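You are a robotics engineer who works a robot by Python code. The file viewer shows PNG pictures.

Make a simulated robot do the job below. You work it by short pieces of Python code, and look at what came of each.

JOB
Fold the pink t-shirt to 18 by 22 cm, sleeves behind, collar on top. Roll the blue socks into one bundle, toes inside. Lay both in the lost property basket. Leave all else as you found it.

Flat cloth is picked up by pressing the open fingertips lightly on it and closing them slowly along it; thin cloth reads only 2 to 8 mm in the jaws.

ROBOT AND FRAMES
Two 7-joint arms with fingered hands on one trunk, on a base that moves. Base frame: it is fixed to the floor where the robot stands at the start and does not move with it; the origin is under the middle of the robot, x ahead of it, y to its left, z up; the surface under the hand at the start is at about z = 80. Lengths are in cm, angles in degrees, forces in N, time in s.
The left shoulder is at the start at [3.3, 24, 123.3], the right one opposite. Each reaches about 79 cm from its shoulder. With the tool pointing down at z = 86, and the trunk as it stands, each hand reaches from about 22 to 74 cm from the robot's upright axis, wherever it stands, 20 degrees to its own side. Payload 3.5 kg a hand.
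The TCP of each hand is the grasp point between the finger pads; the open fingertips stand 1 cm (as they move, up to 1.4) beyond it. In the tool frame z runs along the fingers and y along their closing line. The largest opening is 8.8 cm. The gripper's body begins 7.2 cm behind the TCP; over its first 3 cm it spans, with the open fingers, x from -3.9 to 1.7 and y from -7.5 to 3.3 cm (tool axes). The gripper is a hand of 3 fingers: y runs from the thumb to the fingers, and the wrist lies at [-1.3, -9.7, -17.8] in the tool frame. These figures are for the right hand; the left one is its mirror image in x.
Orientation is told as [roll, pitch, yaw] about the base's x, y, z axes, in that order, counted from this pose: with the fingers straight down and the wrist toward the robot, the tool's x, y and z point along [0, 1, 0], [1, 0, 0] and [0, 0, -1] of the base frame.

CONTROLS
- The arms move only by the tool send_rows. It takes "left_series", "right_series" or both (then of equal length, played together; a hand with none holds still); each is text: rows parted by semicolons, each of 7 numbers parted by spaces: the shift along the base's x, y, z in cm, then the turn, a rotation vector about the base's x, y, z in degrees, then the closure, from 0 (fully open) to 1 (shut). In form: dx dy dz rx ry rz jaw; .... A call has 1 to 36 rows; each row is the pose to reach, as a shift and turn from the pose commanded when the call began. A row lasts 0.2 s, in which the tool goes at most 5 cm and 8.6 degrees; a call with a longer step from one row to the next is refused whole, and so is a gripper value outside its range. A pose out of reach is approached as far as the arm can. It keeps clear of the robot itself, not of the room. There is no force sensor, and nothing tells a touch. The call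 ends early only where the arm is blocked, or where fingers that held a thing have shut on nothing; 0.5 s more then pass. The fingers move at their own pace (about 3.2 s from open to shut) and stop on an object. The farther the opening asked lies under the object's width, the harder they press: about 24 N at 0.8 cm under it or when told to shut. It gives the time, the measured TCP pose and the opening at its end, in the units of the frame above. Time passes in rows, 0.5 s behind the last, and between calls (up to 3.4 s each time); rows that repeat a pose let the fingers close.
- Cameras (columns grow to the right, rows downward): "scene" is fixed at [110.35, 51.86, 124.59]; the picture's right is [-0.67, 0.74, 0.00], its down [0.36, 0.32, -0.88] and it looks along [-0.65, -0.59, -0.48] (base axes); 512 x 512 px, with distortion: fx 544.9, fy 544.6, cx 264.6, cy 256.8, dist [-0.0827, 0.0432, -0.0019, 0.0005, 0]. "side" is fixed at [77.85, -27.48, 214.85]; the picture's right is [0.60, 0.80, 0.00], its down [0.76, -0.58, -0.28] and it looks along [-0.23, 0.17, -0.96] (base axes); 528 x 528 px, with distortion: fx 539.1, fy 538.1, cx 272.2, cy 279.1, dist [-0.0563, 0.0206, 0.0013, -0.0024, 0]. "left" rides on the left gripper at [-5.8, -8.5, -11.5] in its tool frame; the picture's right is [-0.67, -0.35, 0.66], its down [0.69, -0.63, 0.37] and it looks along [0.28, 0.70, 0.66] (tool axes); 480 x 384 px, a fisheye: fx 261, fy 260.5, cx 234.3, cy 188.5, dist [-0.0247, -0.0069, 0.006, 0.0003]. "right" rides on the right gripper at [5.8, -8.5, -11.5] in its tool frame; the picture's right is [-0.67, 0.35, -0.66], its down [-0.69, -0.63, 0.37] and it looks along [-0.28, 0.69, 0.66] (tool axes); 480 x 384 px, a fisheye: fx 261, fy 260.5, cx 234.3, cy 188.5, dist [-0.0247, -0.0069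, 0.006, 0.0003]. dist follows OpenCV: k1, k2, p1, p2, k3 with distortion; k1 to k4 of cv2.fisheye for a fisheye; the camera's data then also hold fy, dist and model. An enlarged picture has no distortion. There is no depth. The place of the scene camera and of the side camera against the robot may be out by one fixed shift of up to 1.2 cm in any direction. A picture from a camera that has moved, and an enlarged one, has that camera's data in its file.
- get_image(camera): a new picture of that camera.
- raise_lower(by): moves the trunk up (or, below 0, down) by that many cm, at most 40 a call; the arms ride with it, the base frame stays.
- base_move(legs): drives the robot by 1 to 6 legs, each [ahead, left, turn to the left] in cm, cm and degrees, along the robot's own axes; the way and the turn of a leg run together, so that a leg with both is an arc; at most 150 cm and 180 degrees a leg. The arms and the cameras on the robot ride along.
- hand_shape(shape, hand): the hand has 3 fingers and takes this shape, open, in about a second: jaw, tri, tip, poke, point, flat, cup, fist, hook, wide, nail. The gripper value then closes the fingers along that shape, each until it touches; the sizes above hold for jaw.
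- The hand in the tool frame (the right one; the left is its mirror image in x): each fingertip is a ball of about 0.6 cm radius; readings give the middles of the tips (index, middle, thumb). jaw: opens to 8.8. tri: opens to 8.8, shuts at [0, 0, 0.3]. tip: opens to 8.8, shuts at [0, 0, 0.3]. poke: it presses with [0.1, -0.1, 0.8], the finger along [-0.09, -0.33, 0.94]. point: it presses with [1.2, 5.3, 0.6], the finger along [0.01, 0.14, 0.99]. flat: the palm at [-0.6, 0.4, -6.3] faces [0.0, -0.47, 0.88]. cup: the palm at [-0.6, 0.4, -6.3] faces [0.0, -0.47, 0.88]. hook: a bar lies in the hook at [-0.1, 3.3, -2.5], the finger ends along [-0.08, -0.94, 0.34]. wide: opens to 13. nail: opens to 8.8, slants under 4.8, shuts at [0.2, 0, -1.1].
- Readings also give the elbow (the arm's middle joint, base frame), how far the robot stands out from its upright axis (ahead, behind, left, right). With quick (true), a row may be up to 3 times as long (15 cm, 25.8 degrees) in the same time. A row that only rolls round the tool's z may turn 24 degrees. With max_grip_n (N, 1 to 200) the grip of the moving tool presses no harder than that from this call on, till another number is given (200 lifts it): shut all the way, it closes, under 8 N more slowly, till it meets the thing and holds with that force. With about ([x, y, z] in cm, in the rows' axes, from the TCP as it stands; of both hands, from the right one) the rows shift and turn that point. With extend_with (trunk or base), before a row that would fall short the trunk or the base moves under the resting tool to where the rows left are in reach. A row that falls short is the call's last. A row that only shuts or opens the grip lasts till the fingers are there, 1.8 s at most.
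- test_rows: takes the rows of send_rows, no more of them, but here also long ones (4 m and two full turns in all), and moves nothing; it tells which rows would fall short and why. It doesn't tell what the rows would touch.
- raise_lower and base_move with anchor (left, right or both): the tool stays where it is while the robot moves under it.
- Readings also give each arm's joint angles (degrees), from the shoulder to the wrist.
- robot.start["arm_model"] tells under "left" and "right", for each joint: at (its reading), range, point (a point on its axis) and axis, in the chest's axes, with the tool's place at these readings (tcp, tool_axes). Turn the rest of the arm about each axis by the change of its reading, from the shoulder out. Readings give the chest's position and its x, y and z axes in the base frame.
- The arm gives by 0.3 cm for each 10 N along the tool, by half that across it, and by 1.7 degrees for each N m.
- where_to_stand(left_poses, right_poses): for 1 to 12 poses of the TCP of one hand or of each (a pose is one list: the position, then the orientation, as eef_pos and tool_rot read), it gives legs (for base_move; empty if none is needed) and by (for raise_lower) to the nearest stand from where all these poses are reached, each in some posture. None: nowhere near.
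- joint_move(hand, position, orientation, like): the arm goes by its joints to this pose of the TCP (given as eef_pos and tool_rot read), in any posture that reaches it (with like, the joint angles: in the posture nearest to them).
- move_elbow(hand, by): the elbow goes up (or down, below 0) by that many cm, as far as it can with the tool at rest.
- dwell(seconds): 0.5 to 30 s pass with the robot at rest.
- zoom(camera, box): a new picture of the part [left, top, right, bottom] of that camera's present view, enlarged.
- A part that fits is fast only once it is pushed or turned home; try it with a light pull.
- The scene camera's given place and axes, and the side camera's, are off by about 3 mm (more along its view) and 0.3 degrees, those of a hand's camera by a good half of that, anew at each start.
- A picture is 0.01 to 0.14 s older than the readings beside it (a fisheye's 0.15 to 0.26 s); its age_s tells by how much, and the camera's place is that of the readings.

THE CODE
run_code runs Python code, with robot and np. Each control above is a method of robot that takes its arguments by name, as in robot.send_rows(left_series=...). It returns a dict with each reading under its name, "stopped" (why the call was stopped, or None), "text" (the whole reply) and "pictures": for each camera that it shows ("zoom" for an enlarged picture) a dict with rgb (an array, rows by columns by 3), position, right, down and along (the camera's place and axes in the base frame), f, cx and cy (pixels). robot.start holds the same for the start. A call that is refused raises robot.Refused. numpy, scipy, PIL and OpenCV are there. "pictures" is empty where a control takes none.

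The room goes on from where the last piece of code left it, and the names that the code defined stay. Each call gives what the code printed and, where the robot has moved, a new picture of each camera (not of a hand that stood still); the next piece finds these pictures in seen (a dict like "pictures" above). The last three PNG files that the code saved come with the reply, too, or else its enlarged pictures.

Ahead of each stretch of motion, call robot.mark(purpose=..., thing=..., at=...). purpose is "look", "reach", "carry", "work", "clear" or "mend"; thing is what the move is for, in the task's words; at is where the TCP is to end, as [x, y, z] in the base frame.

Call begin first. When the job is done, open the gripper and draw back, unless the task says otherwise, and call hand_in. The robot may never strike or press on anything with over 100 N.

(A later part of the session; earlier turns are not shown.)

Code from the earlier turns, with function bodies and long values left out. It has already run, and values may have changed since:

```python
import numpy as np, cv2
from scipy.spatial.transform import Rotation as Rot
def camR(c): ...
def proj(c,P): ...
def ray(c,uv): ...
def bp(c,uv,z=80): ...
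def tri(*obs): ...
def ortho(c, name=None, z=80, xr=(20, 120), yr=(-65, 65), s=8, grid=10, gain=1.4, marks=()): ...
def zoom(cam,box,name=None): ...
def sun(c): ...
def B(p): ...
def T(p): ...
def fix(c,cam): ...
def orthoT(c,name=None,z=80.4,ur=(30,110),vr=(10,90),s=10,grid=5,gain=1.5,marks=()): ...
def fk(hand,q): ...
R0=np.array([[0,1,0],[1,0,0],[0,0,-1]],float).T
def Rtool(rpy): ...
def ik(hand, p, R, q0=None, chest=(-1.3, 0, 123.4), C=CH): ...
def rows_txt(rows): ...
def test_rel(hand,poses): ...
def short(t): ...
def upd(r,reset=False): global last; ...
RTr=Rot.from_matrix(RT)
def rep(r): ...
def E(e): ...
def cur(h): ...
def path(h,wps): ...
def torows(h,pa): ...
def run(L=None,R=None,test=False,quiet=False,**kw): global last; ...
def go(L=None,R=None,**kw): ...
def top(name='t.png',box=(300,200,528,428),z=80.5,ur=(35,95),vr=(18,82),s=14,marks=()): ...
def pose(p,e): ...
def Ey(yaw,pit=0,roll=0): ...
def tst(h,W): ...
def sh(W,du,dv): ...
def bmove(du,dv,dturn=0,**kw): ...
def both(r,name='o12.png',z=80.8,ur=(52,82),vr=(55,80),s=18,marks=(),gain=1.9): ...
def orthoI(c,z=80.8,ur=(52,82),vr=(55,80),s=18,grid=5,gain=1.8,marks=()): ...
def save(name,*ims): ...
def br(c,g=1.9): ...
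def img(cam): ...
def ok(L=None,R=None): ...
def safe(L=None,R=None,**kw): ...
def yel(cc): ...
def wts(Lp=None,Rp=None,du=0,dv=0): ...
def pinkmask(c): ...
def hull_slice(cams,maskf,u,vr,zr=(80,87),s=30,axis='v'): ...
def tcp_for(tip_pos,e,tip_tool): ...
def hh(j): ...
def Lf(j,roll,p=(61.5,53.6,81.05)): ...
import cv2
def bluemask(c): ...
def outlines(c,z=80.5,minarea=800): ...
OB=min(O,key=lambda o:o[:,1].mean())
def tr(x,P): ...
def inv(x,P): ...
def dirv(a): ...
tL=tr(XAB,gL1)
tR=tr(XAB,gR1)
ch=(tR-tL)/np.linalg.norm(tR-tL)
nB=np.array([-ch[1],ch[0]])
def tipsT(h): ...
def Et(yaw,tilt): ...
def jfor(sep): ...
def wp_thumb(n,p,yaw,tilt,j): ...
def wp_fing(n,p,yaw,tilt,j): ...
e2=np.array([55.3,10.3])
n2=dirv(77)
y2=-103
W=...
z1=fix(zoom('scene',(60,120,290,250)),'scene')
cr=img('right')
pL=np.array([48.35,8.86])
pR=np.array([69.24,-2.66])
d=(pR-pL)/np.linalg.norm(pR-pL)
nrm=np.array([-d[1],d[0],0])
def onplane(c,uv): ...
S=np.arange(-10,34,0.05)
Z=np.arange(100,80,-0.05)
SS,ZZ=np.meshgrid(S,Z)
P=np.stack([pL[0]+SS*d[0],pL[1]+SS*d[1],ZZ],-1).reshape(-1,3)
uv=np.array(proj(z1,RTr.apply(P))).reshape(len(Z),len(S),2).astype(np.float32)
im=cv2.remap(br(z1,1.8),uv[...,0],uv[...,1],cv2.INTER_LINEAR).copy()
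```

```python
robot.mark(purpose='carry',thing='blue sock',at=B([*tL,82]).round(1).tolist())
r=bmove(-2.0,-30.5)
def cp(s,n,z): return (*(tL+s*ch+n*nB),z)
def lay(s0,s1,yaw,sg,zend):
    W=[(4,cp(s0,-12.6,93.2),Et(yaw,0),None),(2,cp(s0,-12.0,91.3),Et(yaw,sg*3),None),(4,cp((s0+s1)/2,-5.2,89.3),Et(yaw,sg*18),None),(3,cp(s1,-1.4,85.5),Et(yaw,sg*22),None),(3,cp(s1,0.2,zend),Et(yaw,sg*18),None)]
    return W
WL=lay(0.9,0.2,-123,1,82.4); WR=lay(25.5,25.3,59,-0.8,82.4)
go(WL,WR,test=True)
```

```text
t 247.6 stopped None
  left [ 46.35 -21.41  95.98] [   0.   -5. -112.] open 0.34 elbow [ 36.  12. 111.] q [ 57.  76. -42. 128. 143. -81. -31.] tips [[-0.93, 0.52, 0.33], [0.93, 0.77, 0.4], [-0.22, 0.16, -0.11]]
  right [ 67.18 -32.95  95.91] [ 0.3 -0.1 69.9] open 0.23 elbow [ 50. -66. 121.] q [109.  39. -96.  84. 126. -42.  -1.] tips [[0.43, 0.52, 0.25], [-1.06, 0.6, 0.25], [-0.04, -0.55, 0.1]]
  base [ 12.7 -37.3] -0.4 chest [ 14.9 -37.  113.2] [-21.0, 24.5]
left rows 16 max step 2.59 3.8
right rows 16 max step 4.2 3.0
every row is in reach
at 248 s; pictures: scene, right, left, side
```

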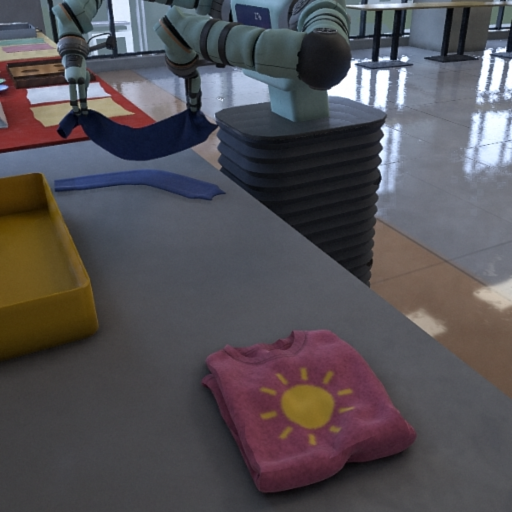

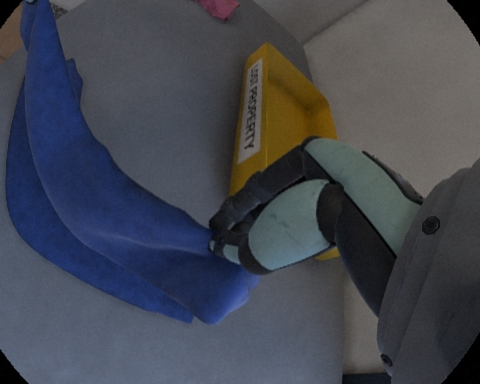

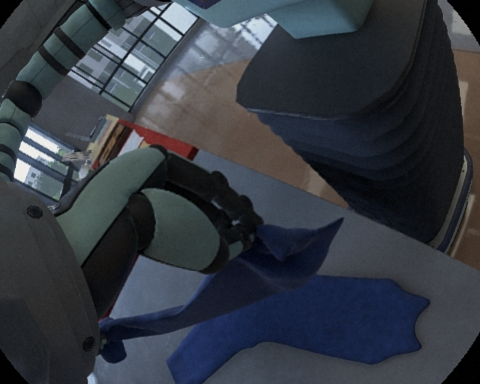

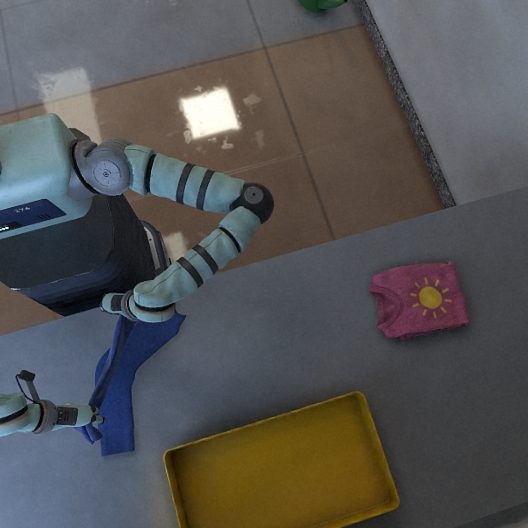

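```python
def cp(s,n,z): return (*(tL+[0.3,0.3]+s*ch+n*nB),z)
WL=lay(0.9,0.2,-123,1,83.0); WR=lay(25.5,25.3,59,-0.8,83.0)
WL[0]=(5,)+WL[0][1:]; WR[0]=(5,)+WR[0][1:]
r=safe(WL,WR)
c=top('t.png',box=(60,270,260,470),z=81.3,ur=(38,82),vr=(-44,0),s=16,marks=[tuple(p) for p in OB[::8]])
```

```text
t 253.6 stopped None
  left [ 49.58 -15.1   83.03] [   0.   -17.8 -123.2] open 0.29 elbow [ 34.  11. 103.] q [ 42.  66. -45.  99. 155. -98. -66.] tips [[-0.88, 0.38, 0.16], [0.87, 0.91, 0.36], [0.03, 0.24, 0.0]]
  right [ 68.99 -30.91  83.07] [ 0.  14.1 59.1] open 0.23 elbow [ 51. -57. 114.] q [ 102.   17. -105.   59.  124.  -48.   10.] tips [[0.43, 0.52, 0.25], [-1.06, 0.6, 0.25], [-0.26, -0.49, 0.11]]
  base [ 12.7 -37.3] -0.4 chest [ 14.9 -37.2 113.2] [-21.0, 24.5]
at 254 s; pictures: scene, right, left, side, t.png
```

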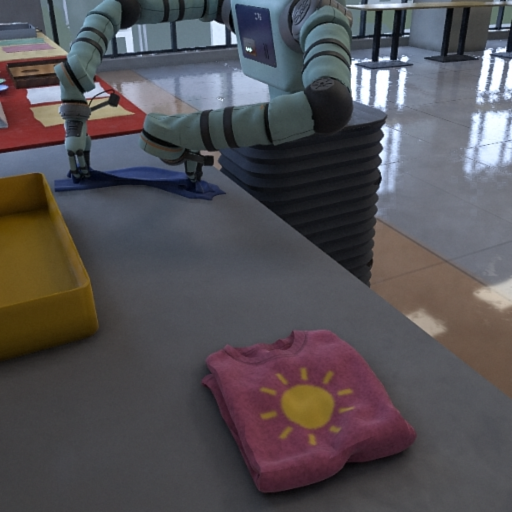

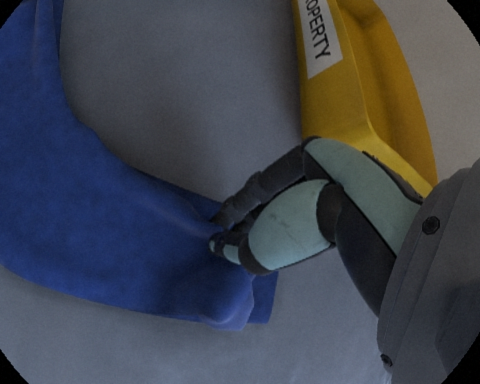

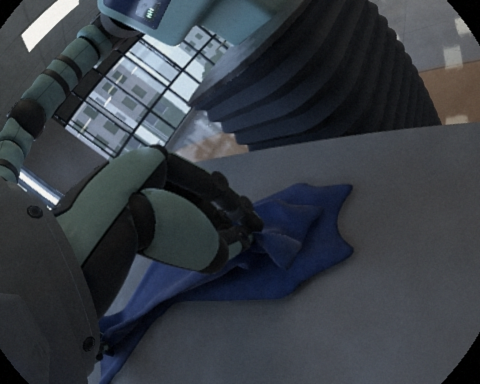

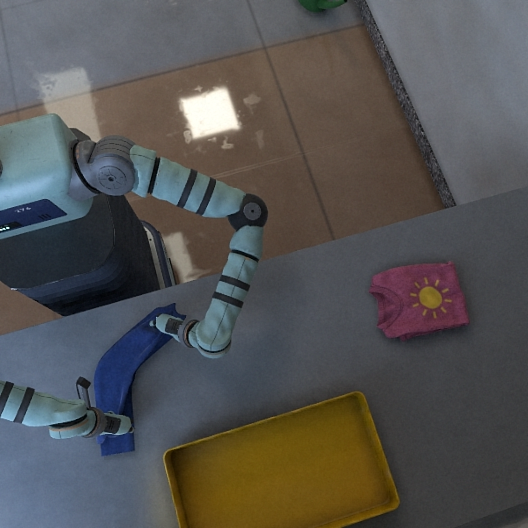

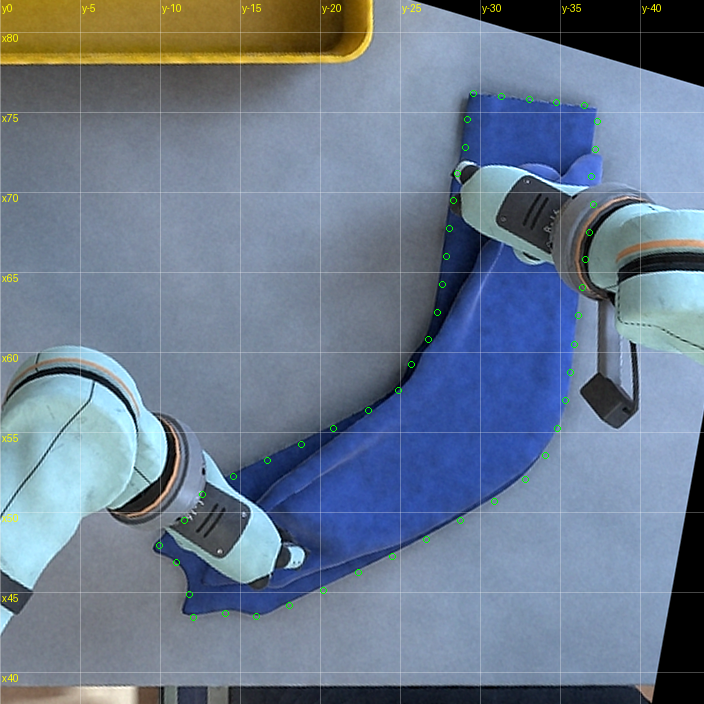

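```python
a=zoom('right',(150,170,310,340)); b=zoom('left',(210,160,370,310)); d=zoom('scene',(45,150,115,205))
save('a.png',br(a,2.2),br(b,2.4),br(d,1.8))
```

```text
at 254 s; pictures: a.png
```

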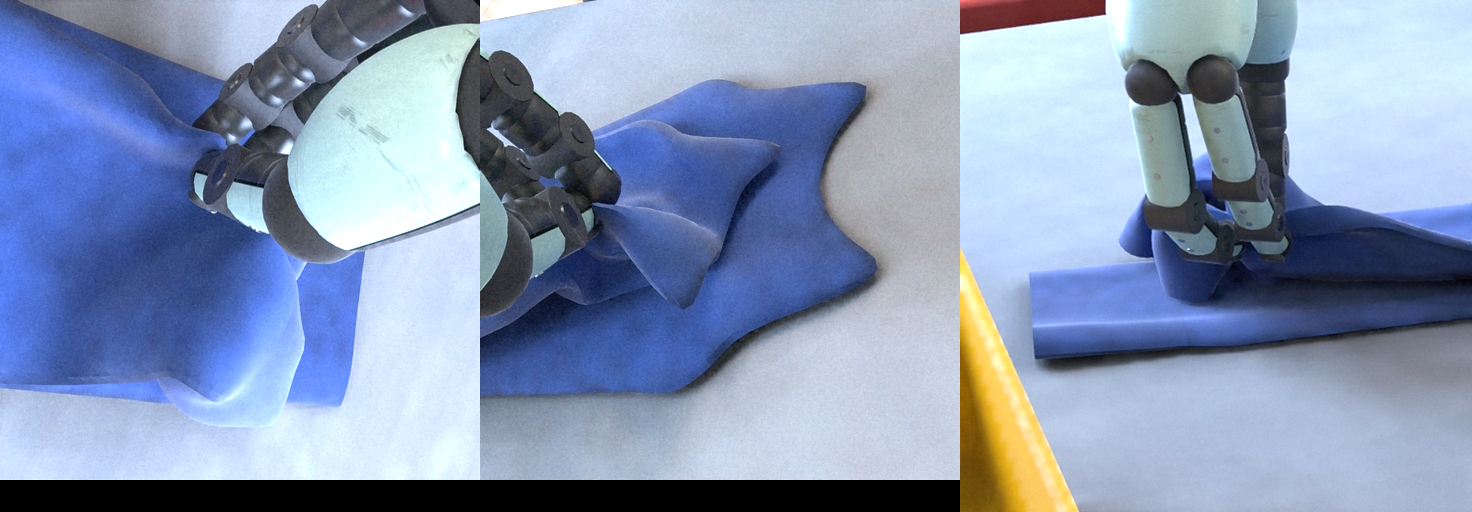

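```python
robot.mark(purpose='clear',thing='blue sock',at=B(cp(-3,5,88)).round(1).tolist())
Rc=Rot.from_rotvec(np.r_[-nB,0]*np.radians(25))   # fingers lean toward the cuff
print((Rc*Et(59,-14)).as_matrix()@R0[:,2], ch)
WL=[(3,cp(-0.4,1.1,82.4),None,None),(4,cp(-0.6,2.4,82.6),None,0.68),(3,cp(-1.2,5.5,82.9),None,0.62),(5,cp(-5,4,88),Et(-95,20),0.55)]
WR=[(3,cp(25.2,1.1,83.0),Rc*Et(59,-14),None),(4,cp(25.0,2.4,82.9),None,0.68),(3,cp(25.3,5.5,83.0),Rc*Et(59,-8),0.62),(5,cp(24,2,91),Et(50,0),None)]
go(WL,WR,test=True)
```

```text
[ 0.19000102 -0.46523253 -0.86455671] [ 0.77339676 -0.63392228]
left rows 15 max step 2.08 5.6
right rows 15 max step 2.93 8.3
every row is in reach
at 254 s; pictures: scene, side
```

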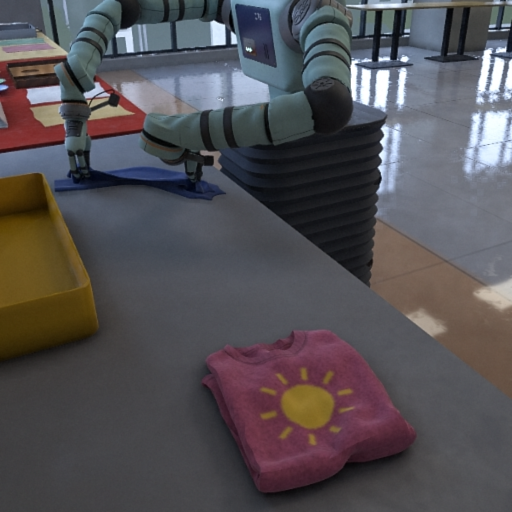

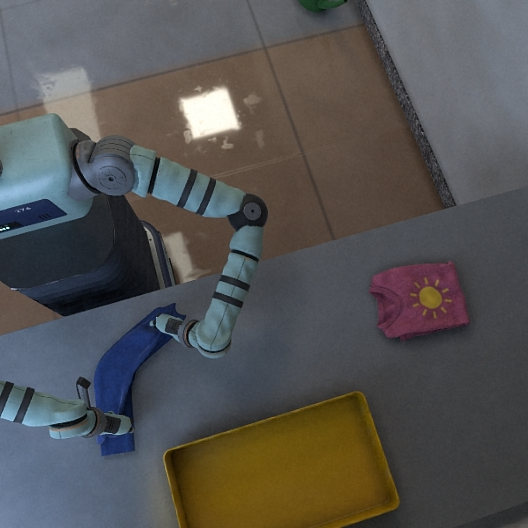

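```python
r=go(WL,WR)
c=top('t.png',box=(60,270,260,470),z=81.3,ur=(38,82),vr=(-44,0),s=16,marks=[tuple(p) for p in OB[::8]])
d=zoom('scene',(45,130,245,230)); save('a.png',br(d,1.7))
```

```text
t 257.6 stopped None
  left [47.79 -8.83 88.04] [ -0.1 -19.6 -95.1] open 3.87 elbow [ 25.  16. 110.] q [ 16.  87. -25. 111. 161. -73. -71.] tips [[-0.5, 2.65, 0.28], [1.01, 2.54, 0.31], [0.1, -2.61, 0.17]]
  right [ 68.96 -28.71  91.08] [-0.2 -0.  50. ] open 3.38 elbow [ 50. -60. 121.] q [ 112.   26. -107.   78.  101.  -33.   39.] tips [[0.47, 2.21, 0.31], [-0.97, 2.34, 0.33], [-0.05, -2.4, 0.18]]
  base [ 12.7 -37.3] -0.4 chest [ 14.8 -37.2 113.2] [-21.0, 24.5]
at 258 s; pictures: scene, right, left, side, t.png, a.png
```

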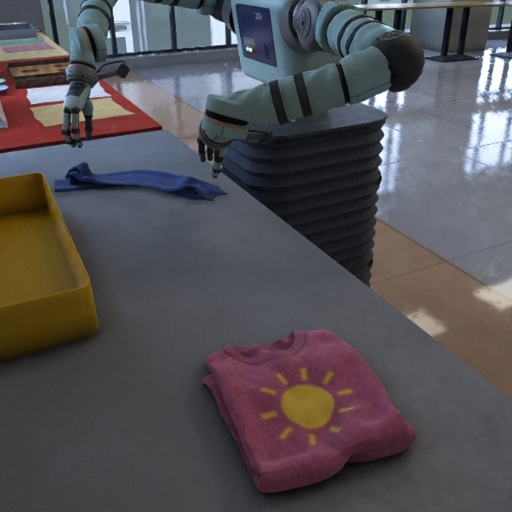

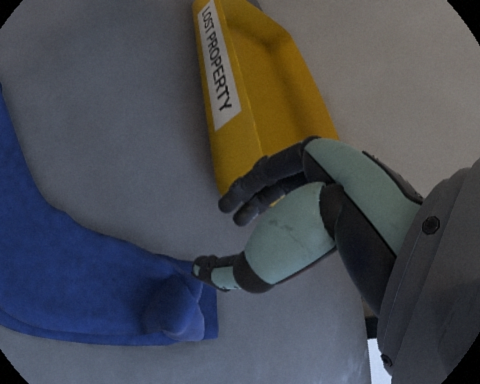

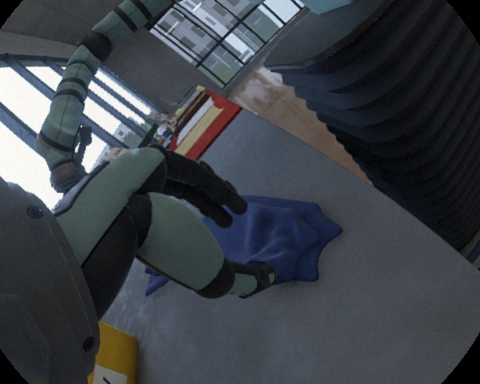

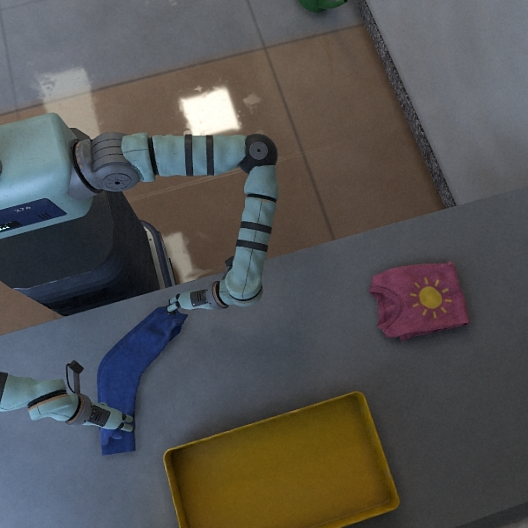

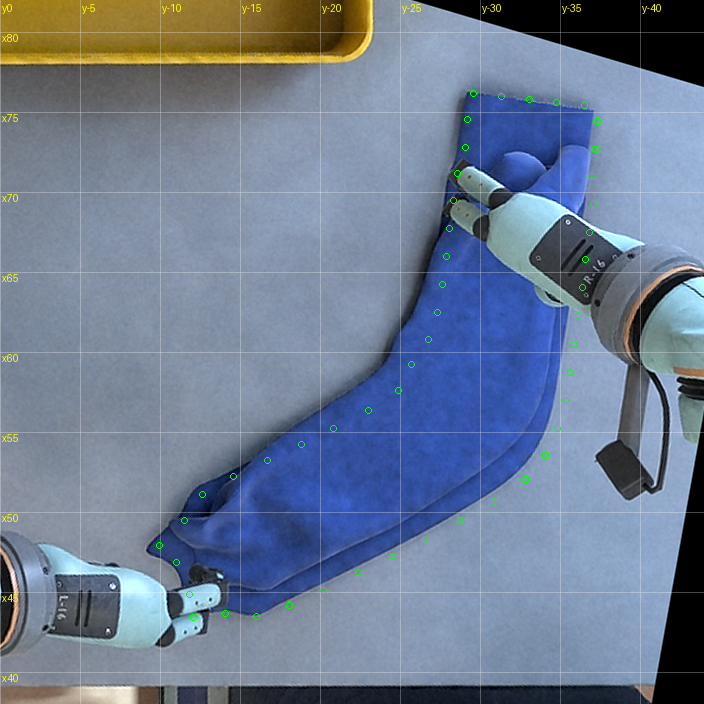

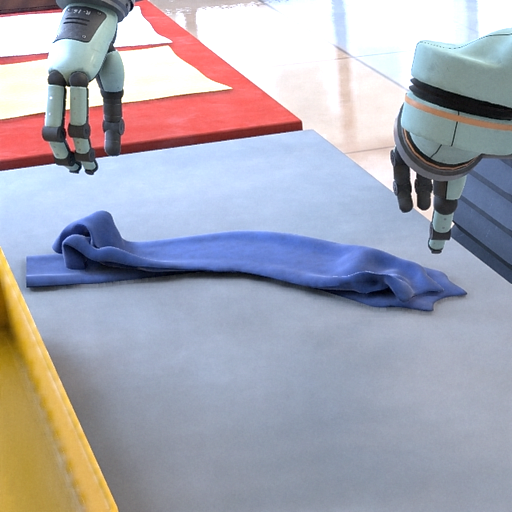

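```python
a=zoom('right',(125,250,235,360)); b=zoom('left',(225,180,355,300)); d=zoom('scene',(48,152,108,202)); e=zoom('scene',(168,160,232,210))
save('a.png',br(a,2.4),br(d,1.8)); save('b.png',br(b,2.4),br(e,1.8))
```

```text
at 258 s; pictures: a.png, b.png
```

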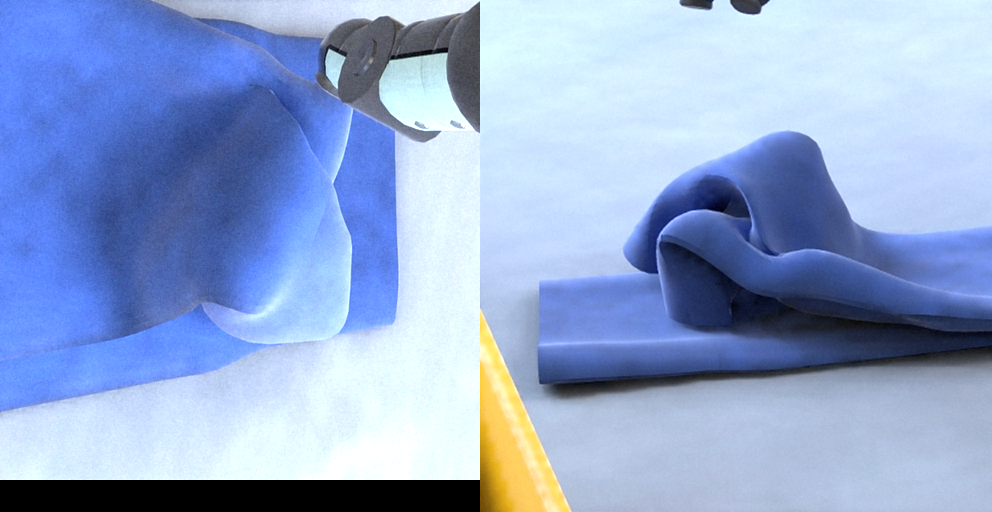

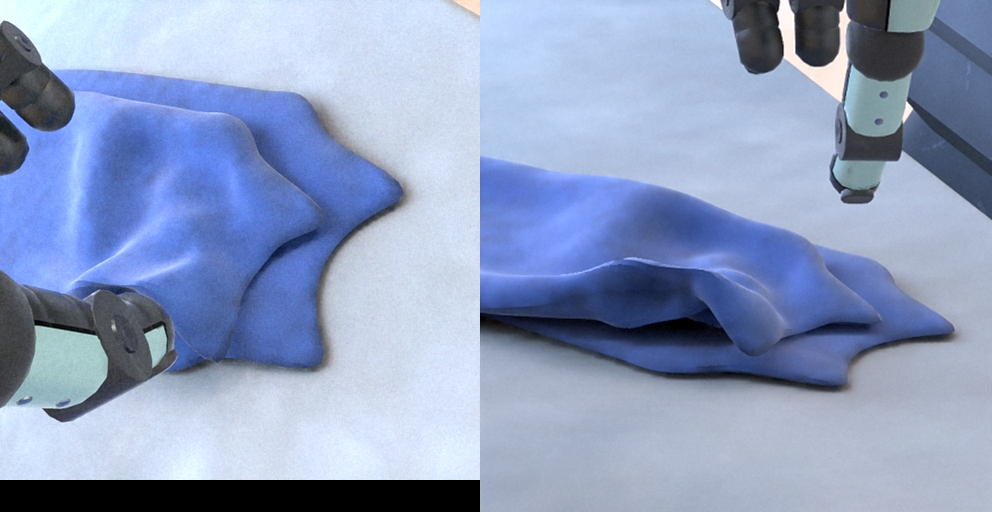

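```python
cl=img('left'); orthoT(cl,'l.png',z=80.6,ur=(38,60),vr=(-26,-4),s=26,gain=2.2)
e=fix(e,'scene')
print(T(tri((b,(402,190)),(e,(954-480,331)))[0]).round(2),T(tri((b,(320,364)),(e,(845-480,383)))[0]).round(2),T(tri((b,(322,220)),(e,(880-480,322)))[0]).round(2),T(tri((b,(218,360)),(e,(757-480,353)))[0]).round(2))
print(tri((b,(402,190)),(e,(954-480,331)))[1],tri((b,(322,220)),(e,(880-480,322)))[1])
c=top('t.png',box=(95,285,205,395),z=81.2,ur=(40,62),vr=(-30,-6),s=26)
```

```text
[ 43.66 -10.1   81.15] [47.45 -8.33 81.05] [ 45.44 -10.75  81.48] [49.27 -9.66 81.7 ]
[0.15, 0.15] [0.1, 0.1]
at 258 s; pictures: l.png, t.png
```

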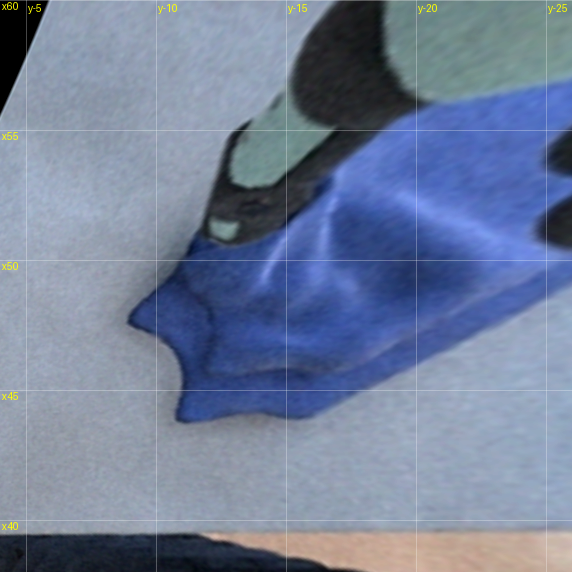

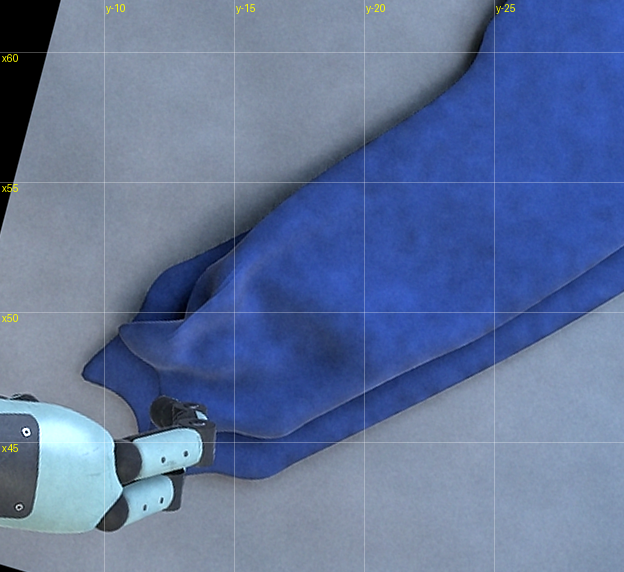

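```python
def mk(O,yaw):
    d=dirv(yaw); O=np.array(O,float)
    f=lambda s,z:(*(O+s*d),z)
    return (lambda n,s,z,t,j:wp_thumb(n,f(s,z),yaw,t,j)),(lambda n,s,z,t,j:wp_fing(n,f(s,z),yaw,t,j)),(lambda n,s,z,t,j:(n,f(s,z),Et(yaw,t),j))
def show(W,O,yaw):
    d=dirv(yaw); j=None
    for n,p,e,jj in W:
        if p is None: continue
        j=jj if jj is not None else j
        M=e.as_matrix()@R0; g=lambda q:(round(float((q[:2]-O)@d),1),round(float(q[2]),1))
        p=np.array(p); print(n,'tcp',g(p),'thumb',g(p+M@[0,-hh(j),0.2]),'fing',g(p+M@[0,hh(j),0.36]),'j',round(j,2))
O1=np.array([46.4,-10.6]); th,fi,tc=mk(O1,-62)
W1=[th(5,-1.6,83,20,0.32),th(3,-1.3,80.45,20,0.32),th(5,1.4,80.45,22,0.66),th(5,3.6,80.5,25,1.0),(2,None,None,None)]
W2=[tc(4,5.5,84.3,-5,1),tc(4,8.2,85.4,-35,1),tc(4,10.5,84.6,-60,1)]
show(W1+W2,O1,-62)
WRa=[(8,(64,-48,93),Et(70,0),None),(12,None,None,None)]
go(W1+W2,[WRa[0],(24,None,None,None)],test=True)
```

```text
5 tcp (1.7, 84.4) thumb (-1.6, 83.0) fing (5.2, 85.3) j 0.32
3 tcp (2.0, 81.9) thumb (-1.3, 80.5) fing (5.5, 82.7) j 0.32
5 tcp (3.3, 81.4) thumb (1.4, 80.5) fing (5.3, 81.9) j 0.66
5 tcp (4.1, 80.9) thumb (3.6, 80.5) fing (4.8, 80.9) j 1.0
4 tcp (5.5, 84.3) thumb (4.9, 84.2) fing (6.1, 83.9) j 1
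4 tcp (8.2, 85.4) thumb (7.6, 85.6) fing (8.5, 84.8) j 1
4 tcp (10.5, 84.6) thumb (10.0, 85.0) fing (10.5, 83.9) j 1
left rows 32 max step 1.25 7.5
right rows 32 max step 3.43 2.5
every row is in reach
at 258 s; pictures: scene, side
```

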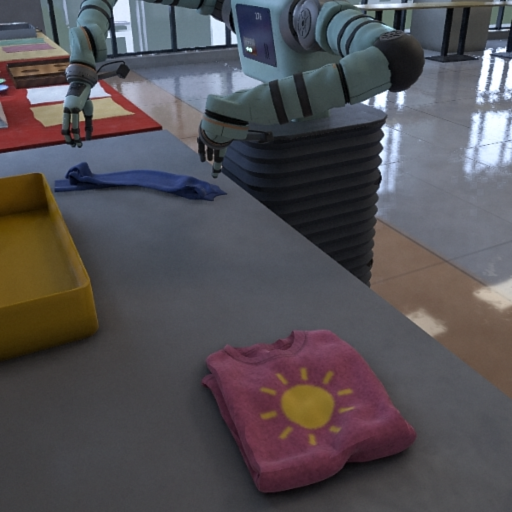

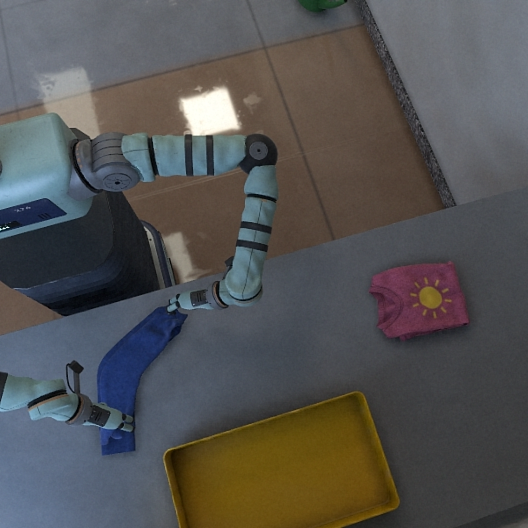

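```python
W1=[th(5,-1.6,83,20,0.32),th(3,-1.3,80.45,20,0.32),th(5,1.4,80.45,25,0.66),th(5,3.6,80.55,31,1.0),(2,None,None,None)]
robot.mark(purpose='reach',thing='toes of the blue socks',at=B(W1[3][1]).round(1).tolist())
r=safe(W1,WRa,max_grip_n=12)
a=zoom('left',(170,160,330,320)); e=zoom('scene',(150,140,240,215)); cr=img('right')
save('a.png',br(a,2.4),br(e,1.8))
```

```text
t 262.7 stopped None
  left [ 48.13 -14.41  81.31] [  0.1 -30.8 -61.9] open 0.0 elbow [ 17.  14. 100.] q [ -8.  68. -15. 121. 133. -33. -71.] tips [[-0.51, 0.67, 0.39], [1.08, 0.38, 0.49], [0.02, -0.45, 0.24]]
  right [ 63.91 -48.18  93.04] [ 0.  -0.3 70.1] open 3.41 elbow [ 44. -79. 120.] q [ 98.  64. -94. 103. 123. -42. -12.] tips [[0.47, 2.21, 0.31], [-0.97, 2.34, 0.33], [-0.05, -2.4, 0.18]]
  base [ 12.7 -37.3] -0.4 chest [ 14.7 -37.3 113.1] [-21.0, 24.5]
at 263 s; pictures: scene, right, left, side, a.png
```

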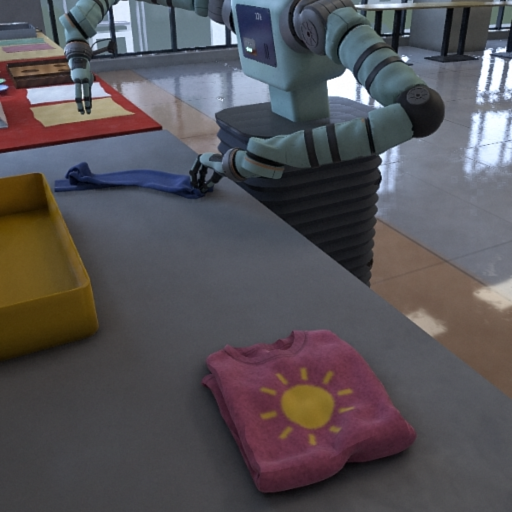

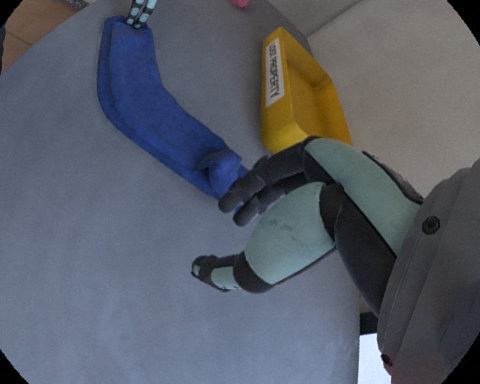

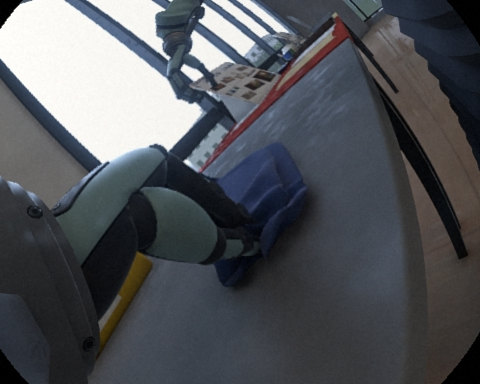

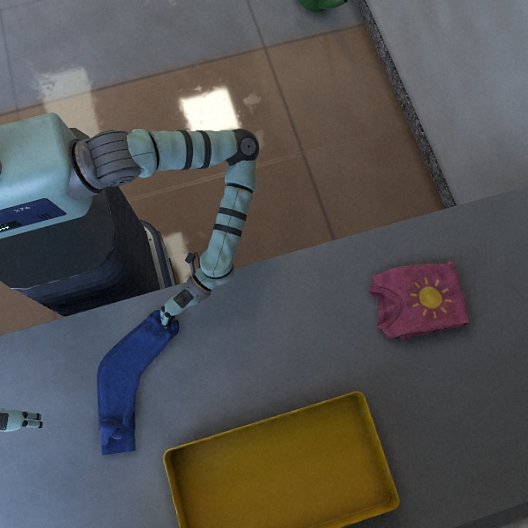

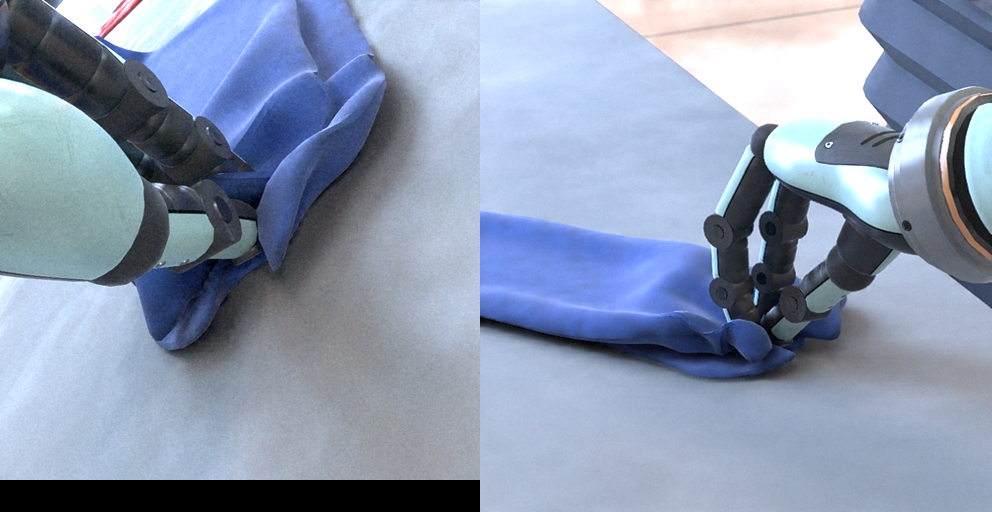

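```python
robot.mark(purpose='work',thing='blue socks',at=B(W2[0][1]).round(1).tolist())
r=safe([tc(4,5.5,84.5,3,1)],None)
a=zoom('left',(170,160,330,320)); e=zoom('scene',(150,130,240,215))
save('a.png',br(a,2.4),br(e,1.8))
```

```text
t 264.4 stopped None
  left [ 48.92 -15.66  84.51] [ -0.3  -2.9 -61.9] open 0.0 elbow [ 28.  16. 112.] q [ 36.  88. -50. 134.  87. -38.   2.] tips [[-0.51, 0.67, 0.39], [1.08, 0.38, 0.49], [0.02, -0.45, 0.24]]
  right [ 63.94 -48.19  93.03] [ 0.  -0.3 70.1] open 3.41 elbow [ 44. -79. 120.] q [ 98.  64. -94. 103. 122. -42. -12.] tips [[0.47, 2.21, 0.31], [-0.97, 2.34, 0.33], [-0.05, -2.4, 0.18]]
  base [ 12.7 -37.3] -0.4 chest [ 14.8 -37.3 113.2] [-21.0, 24.5]
at 265 s; pictures: scene, left, side, a.png
```

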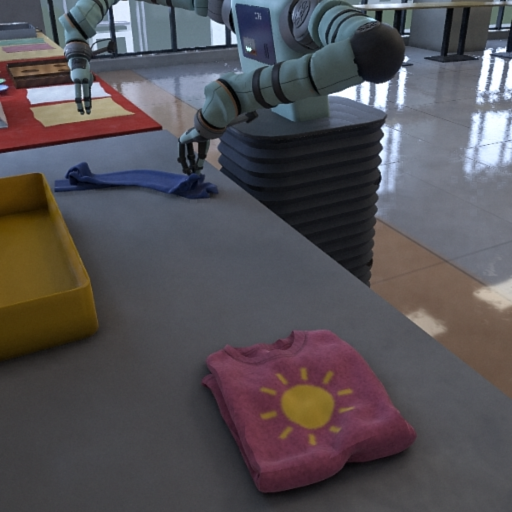

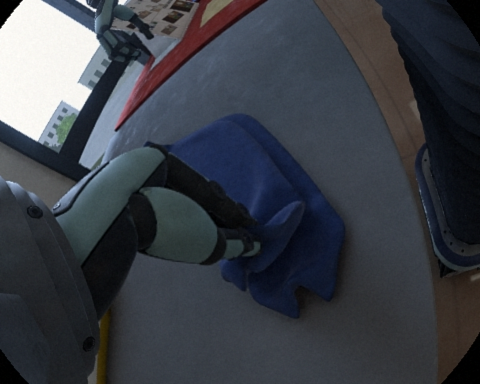

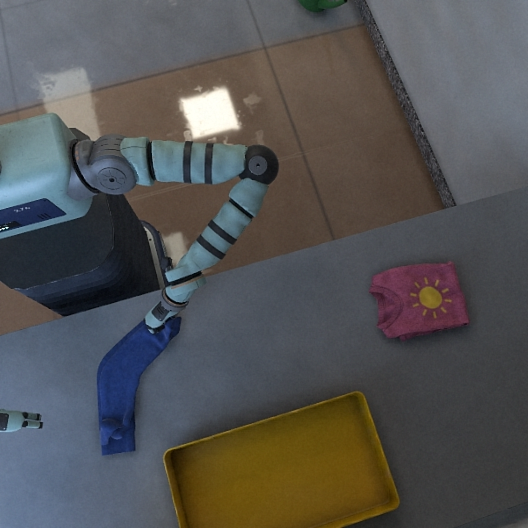

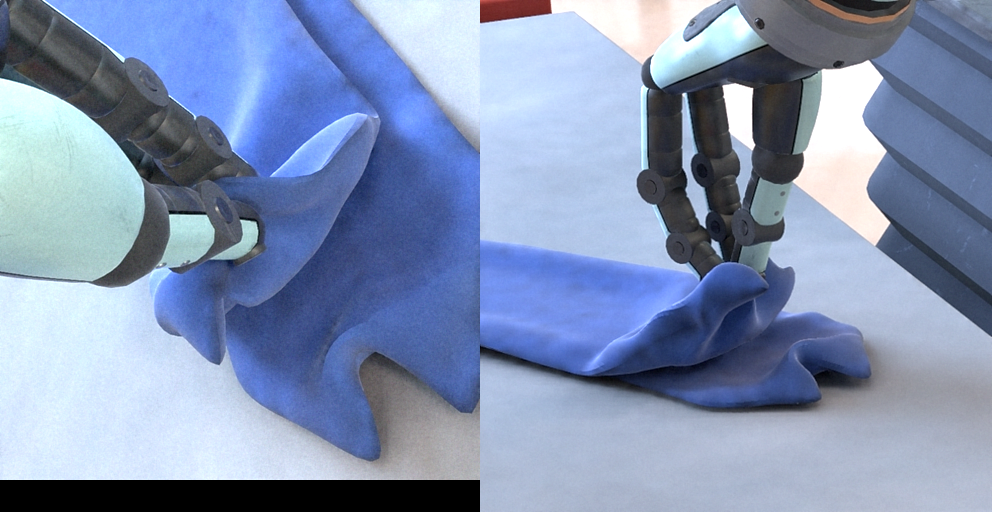

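```python
robot.mark(purpose='work',thing='blue socks',at=B(tc(1,8.3,83.6,-48,1)[1]).round(1).tolist())
W=[tc(3,7.2,84.6,-22,1),tc(4,8.4,83.5,-48,1),fi(3,9.2,82.9,-48,0.72),fi(2,11.2,83.3,-45,0.6),fi(3,11.5,86.5,-22,0.4),th(6,-0.5,84.5,18,0.15)]
show(W,O1,-62)
r=safe(W,None)
a=zoom('left',(170,130,350,320)); e=zoom('scene',(150,140,240,215))
save('a.png',br(a,2.4),br(e,1.8))
```

```text
3 tcp (7.2, 84.6) thumb (6.6, 84.6) fing (7.6, 84.0) j 1
4 tcp (8.4, 83.5) thumb (7.8, 83.8) fing (8.5, 82.8) j 1
3 tcp (8.2, 84.5) thumb (6.9, 85.7) fing (9.2, 82.9) j 0.72
2 tcp (9.8, 85.2) thumb (8.0, 86.7) fing (11.2, 83.3) j 0.6
3 tcp (8.6, 88.0) thumb (5.6, 89.1) fing (11.5, 86.5) j 0.4
6 tcp (3.5, 86.0) thumb (-0.5, 84.5) fing (7.8, 87.0) j 0.15
t 269.2 stopped None
  left [ 47.99 -13.93  86.06] [ -0.3 -17.9 -61.7] open 7.33 elbow [ 23.  17. 114.] q [ 13.  96. -35. 132. 126. -16. -53.] tips [[-0.49, 4.28, 0.3], [1.01, 4.36, 0.33], [-0.05, -4.37, 0.2]]
  right [ 63.93 -48.15  93.05] [ 0.  -0.2 70.1] open 3.41 elbow [ 44. -79. 120.] q [ 98.  64. -94. 103. 123. -42. -12.] tips [[0.47, 2.21, 0.31], [-0.97, 2.34, 0.33], [-0.05, -2.4, 0.18]]
  base [ 12.7 -37.3] -0.4 chest [ 14.7 -37.2 113.2] [-21.0, 24.5]
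at 269 s; pictures: scene, left, side, a.png
```

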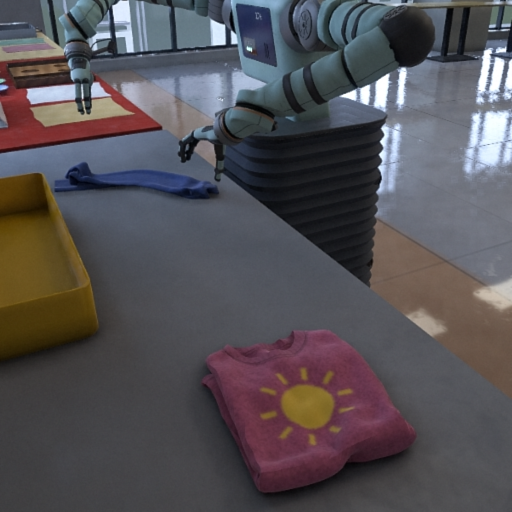

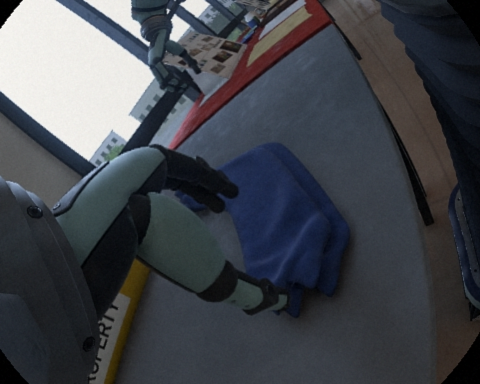

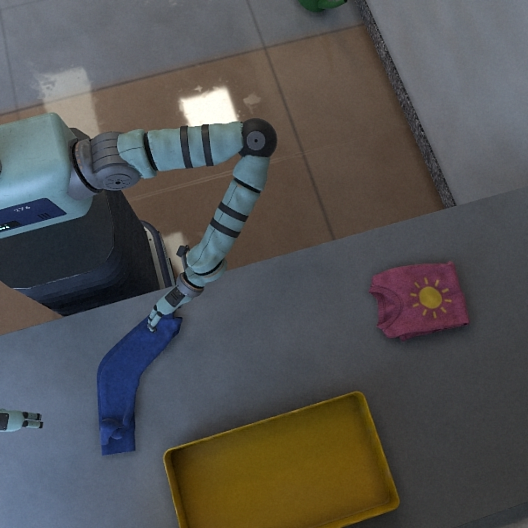

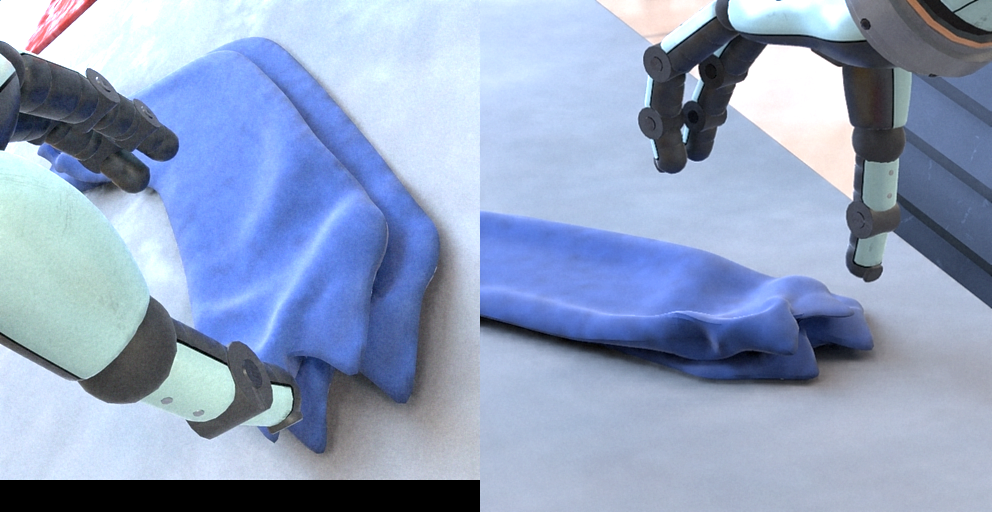

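```python
a=zoom('left',(255,235,355,325)); e=fix(zoom('scene',(188,175,228,205)),'scene'); sd=fix(zoom('side',(135,295,205,365)),'side')
save('a.png',br(a,2.8),br(e,2.0),br(sd,1.8))
cl=img('left'); orthoT(cl,'l.png',z=80.7,ur=(38,60),vr=(-26,-4),s=26,gain=2.4)
```

```text
at 269 s; pictures: a.png, l.png
```

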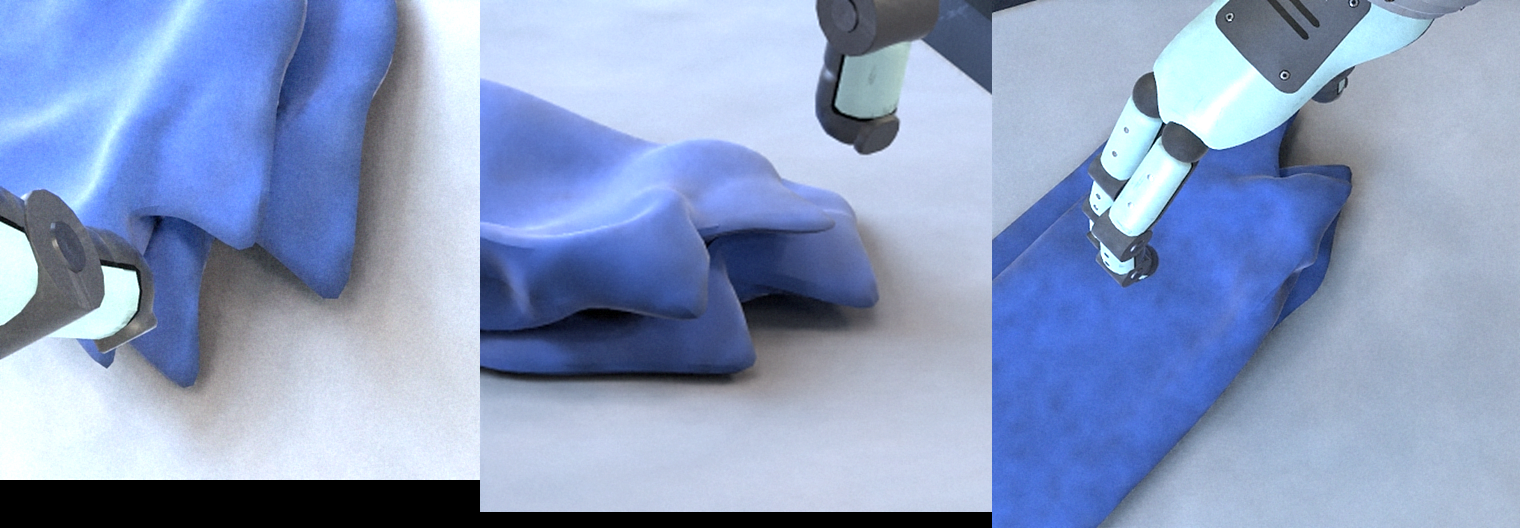

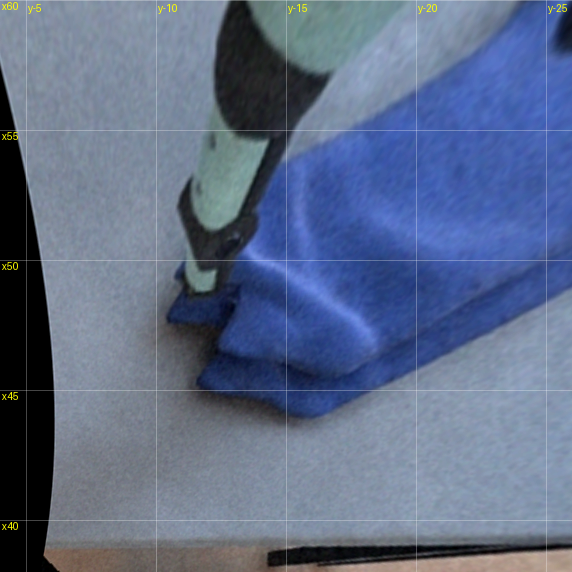

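```python
O2=np.array([46.45,-11.0]); th,fi,tc=mk(O2,-62)
W=[th(3,-1.5,81.5,27,0.36),th(2,-0.9,80.55,27,0.38),th(4,1.5,80.55,32,0.66),th(3,2.8,80.8,34,0.85),th(3,3.6,81.5,31,1.0),(2,None,None,None)]
show(W,O2,-62)
robot.mark(purpose='mend',thing='toes of the blue socks',at=B(W[4][1]).round(1).tolist())
r=safe(W,None,max_grip_n=12)
a=zoom('left',(170,160,330,320)); e=zoom('scene',(150,140,240,215))
save('a.png',br(a,2.4),br(e,1.8))
```

```text
3 tcp (1.4, 83.2) thumb (-1.5, 81.5) fing (4.6, 84.4) j 0.36
2 tcp (2.0, 82.2) thumb (-0.9, 80.5) fing (5.1, 83.4) j 0.38
4 tcp (3.2, 81.8) thumb (1.5, 80.5) fing (5.1, 82.6) j 0.66
3 tcp (3.7, 81.7) thumb (2.8, 80.8) fing (5.0, 82.1) j 0.85
3 tcp (4.0, 82.0) thumb (3.6, 81.5) fing (4.7, 82.0) j 1.0
t 273.0 stopped None
  left [ 48.25 -14.75  82.  ] [  0. -31. -62.] open 0.0 elbow [ 18.  15. 103.] q [ -5.  73. -19. 122. 140. -28. -77.] tips [[-0.58, 0.44, 0.43], [0.98, 0.29, 0.39], [-0.03, -0.85, 0.42]]
  right [ 63.95 -48.18  93.03] [ 0.  -0.3 70.1] open 3.41 elbow [ 44. -79. 120.] q [ 98.  64. -94. 103. 123. -42. -12.] tips [[0.47, 2.21, 0.31], [-0.97, 2.34, 0.33], [-0.05, -2.4, 0.18]]
  base [ 12.7 -37.3] -0.4 chest [ 14.7 -37.3 113.2] [-21.0, 24.5]
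at 273 s; pictures: scene, left, side, a.png
```

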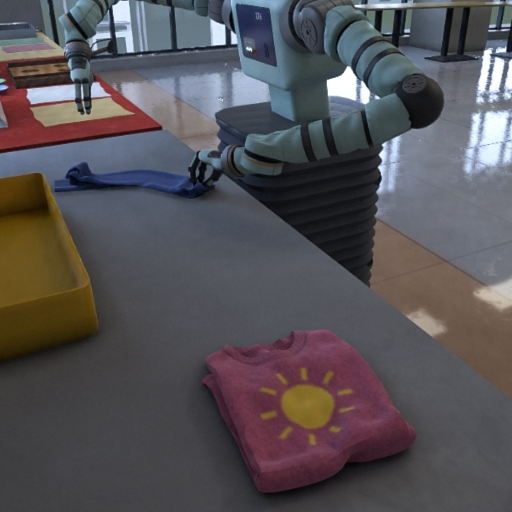

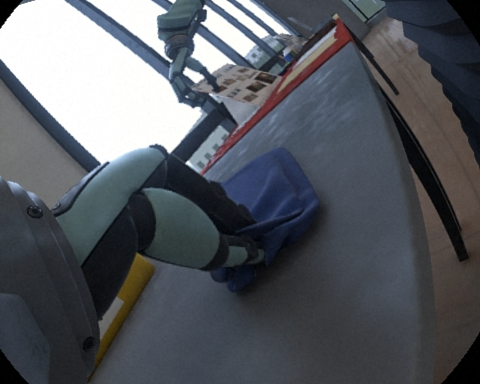

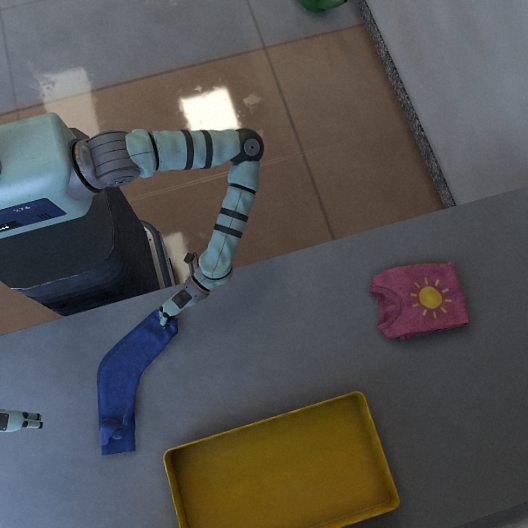

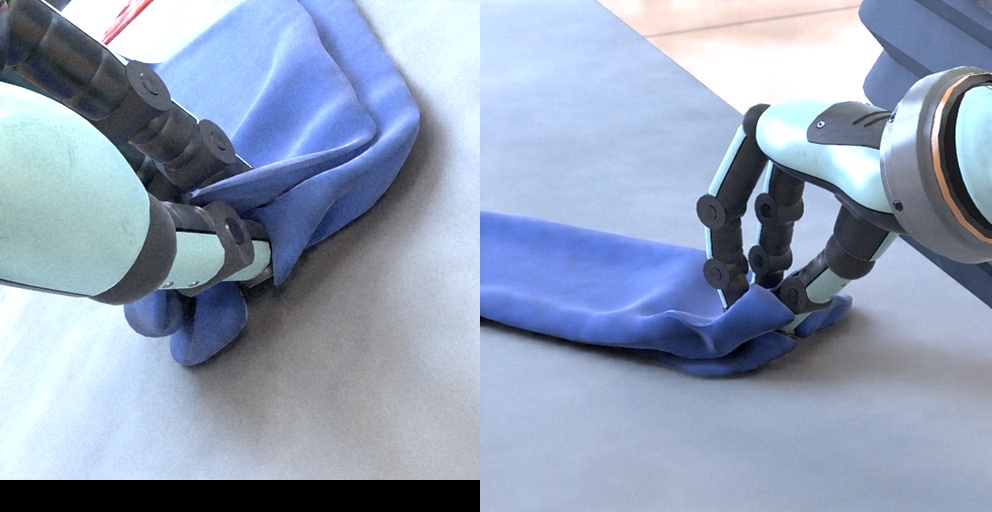

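```python
robot.mark(purpose='work',thing='blue socks',at=B(tc(1,8.5,86.2,-25,1)[1]).round(1).tolist())
r=safe([tc(4,5.4,85.0,3,1),tc(4,8.5,86.2,-25,1)],None)
a=zoom('left',(150,140,350,340)); e=zoom('scene',(140,120,235,215))
save('a.png',br(a,2.4),br(e,1.8))
```

```text
t 275.2 stopped None
  left [ 50.33 -18.76  86.24] [ -0.   25.5 -61.8] open 0.0 elbow [ 40.   9. 112.] q [ 73.  70. -73. 128. 100. -81.  37.] tips [[-0.63, 0.22, 0.28], [0.87, 0.22, 0.41], [-0.03, -0.85, 0.42]]
  right [ 63.92 -48.2   93.06] [ 0.  -0.3 70.1] open 3.41 elbow [ 44. -79. 120.] q [ 98.  64. -94. 103. 122. -41. -11.] tips [[0.47, 2.21, 0.31], [-0.97, 2.34, 0.33], [-0.05, -2.4, 0.18]]
  base [ 12.7 -37.3] -0.4 chest [ 14.8 -37.3 113.2] [-21.0, 24.5]
at 275 s; pictures: scene, left, side, a.png
```

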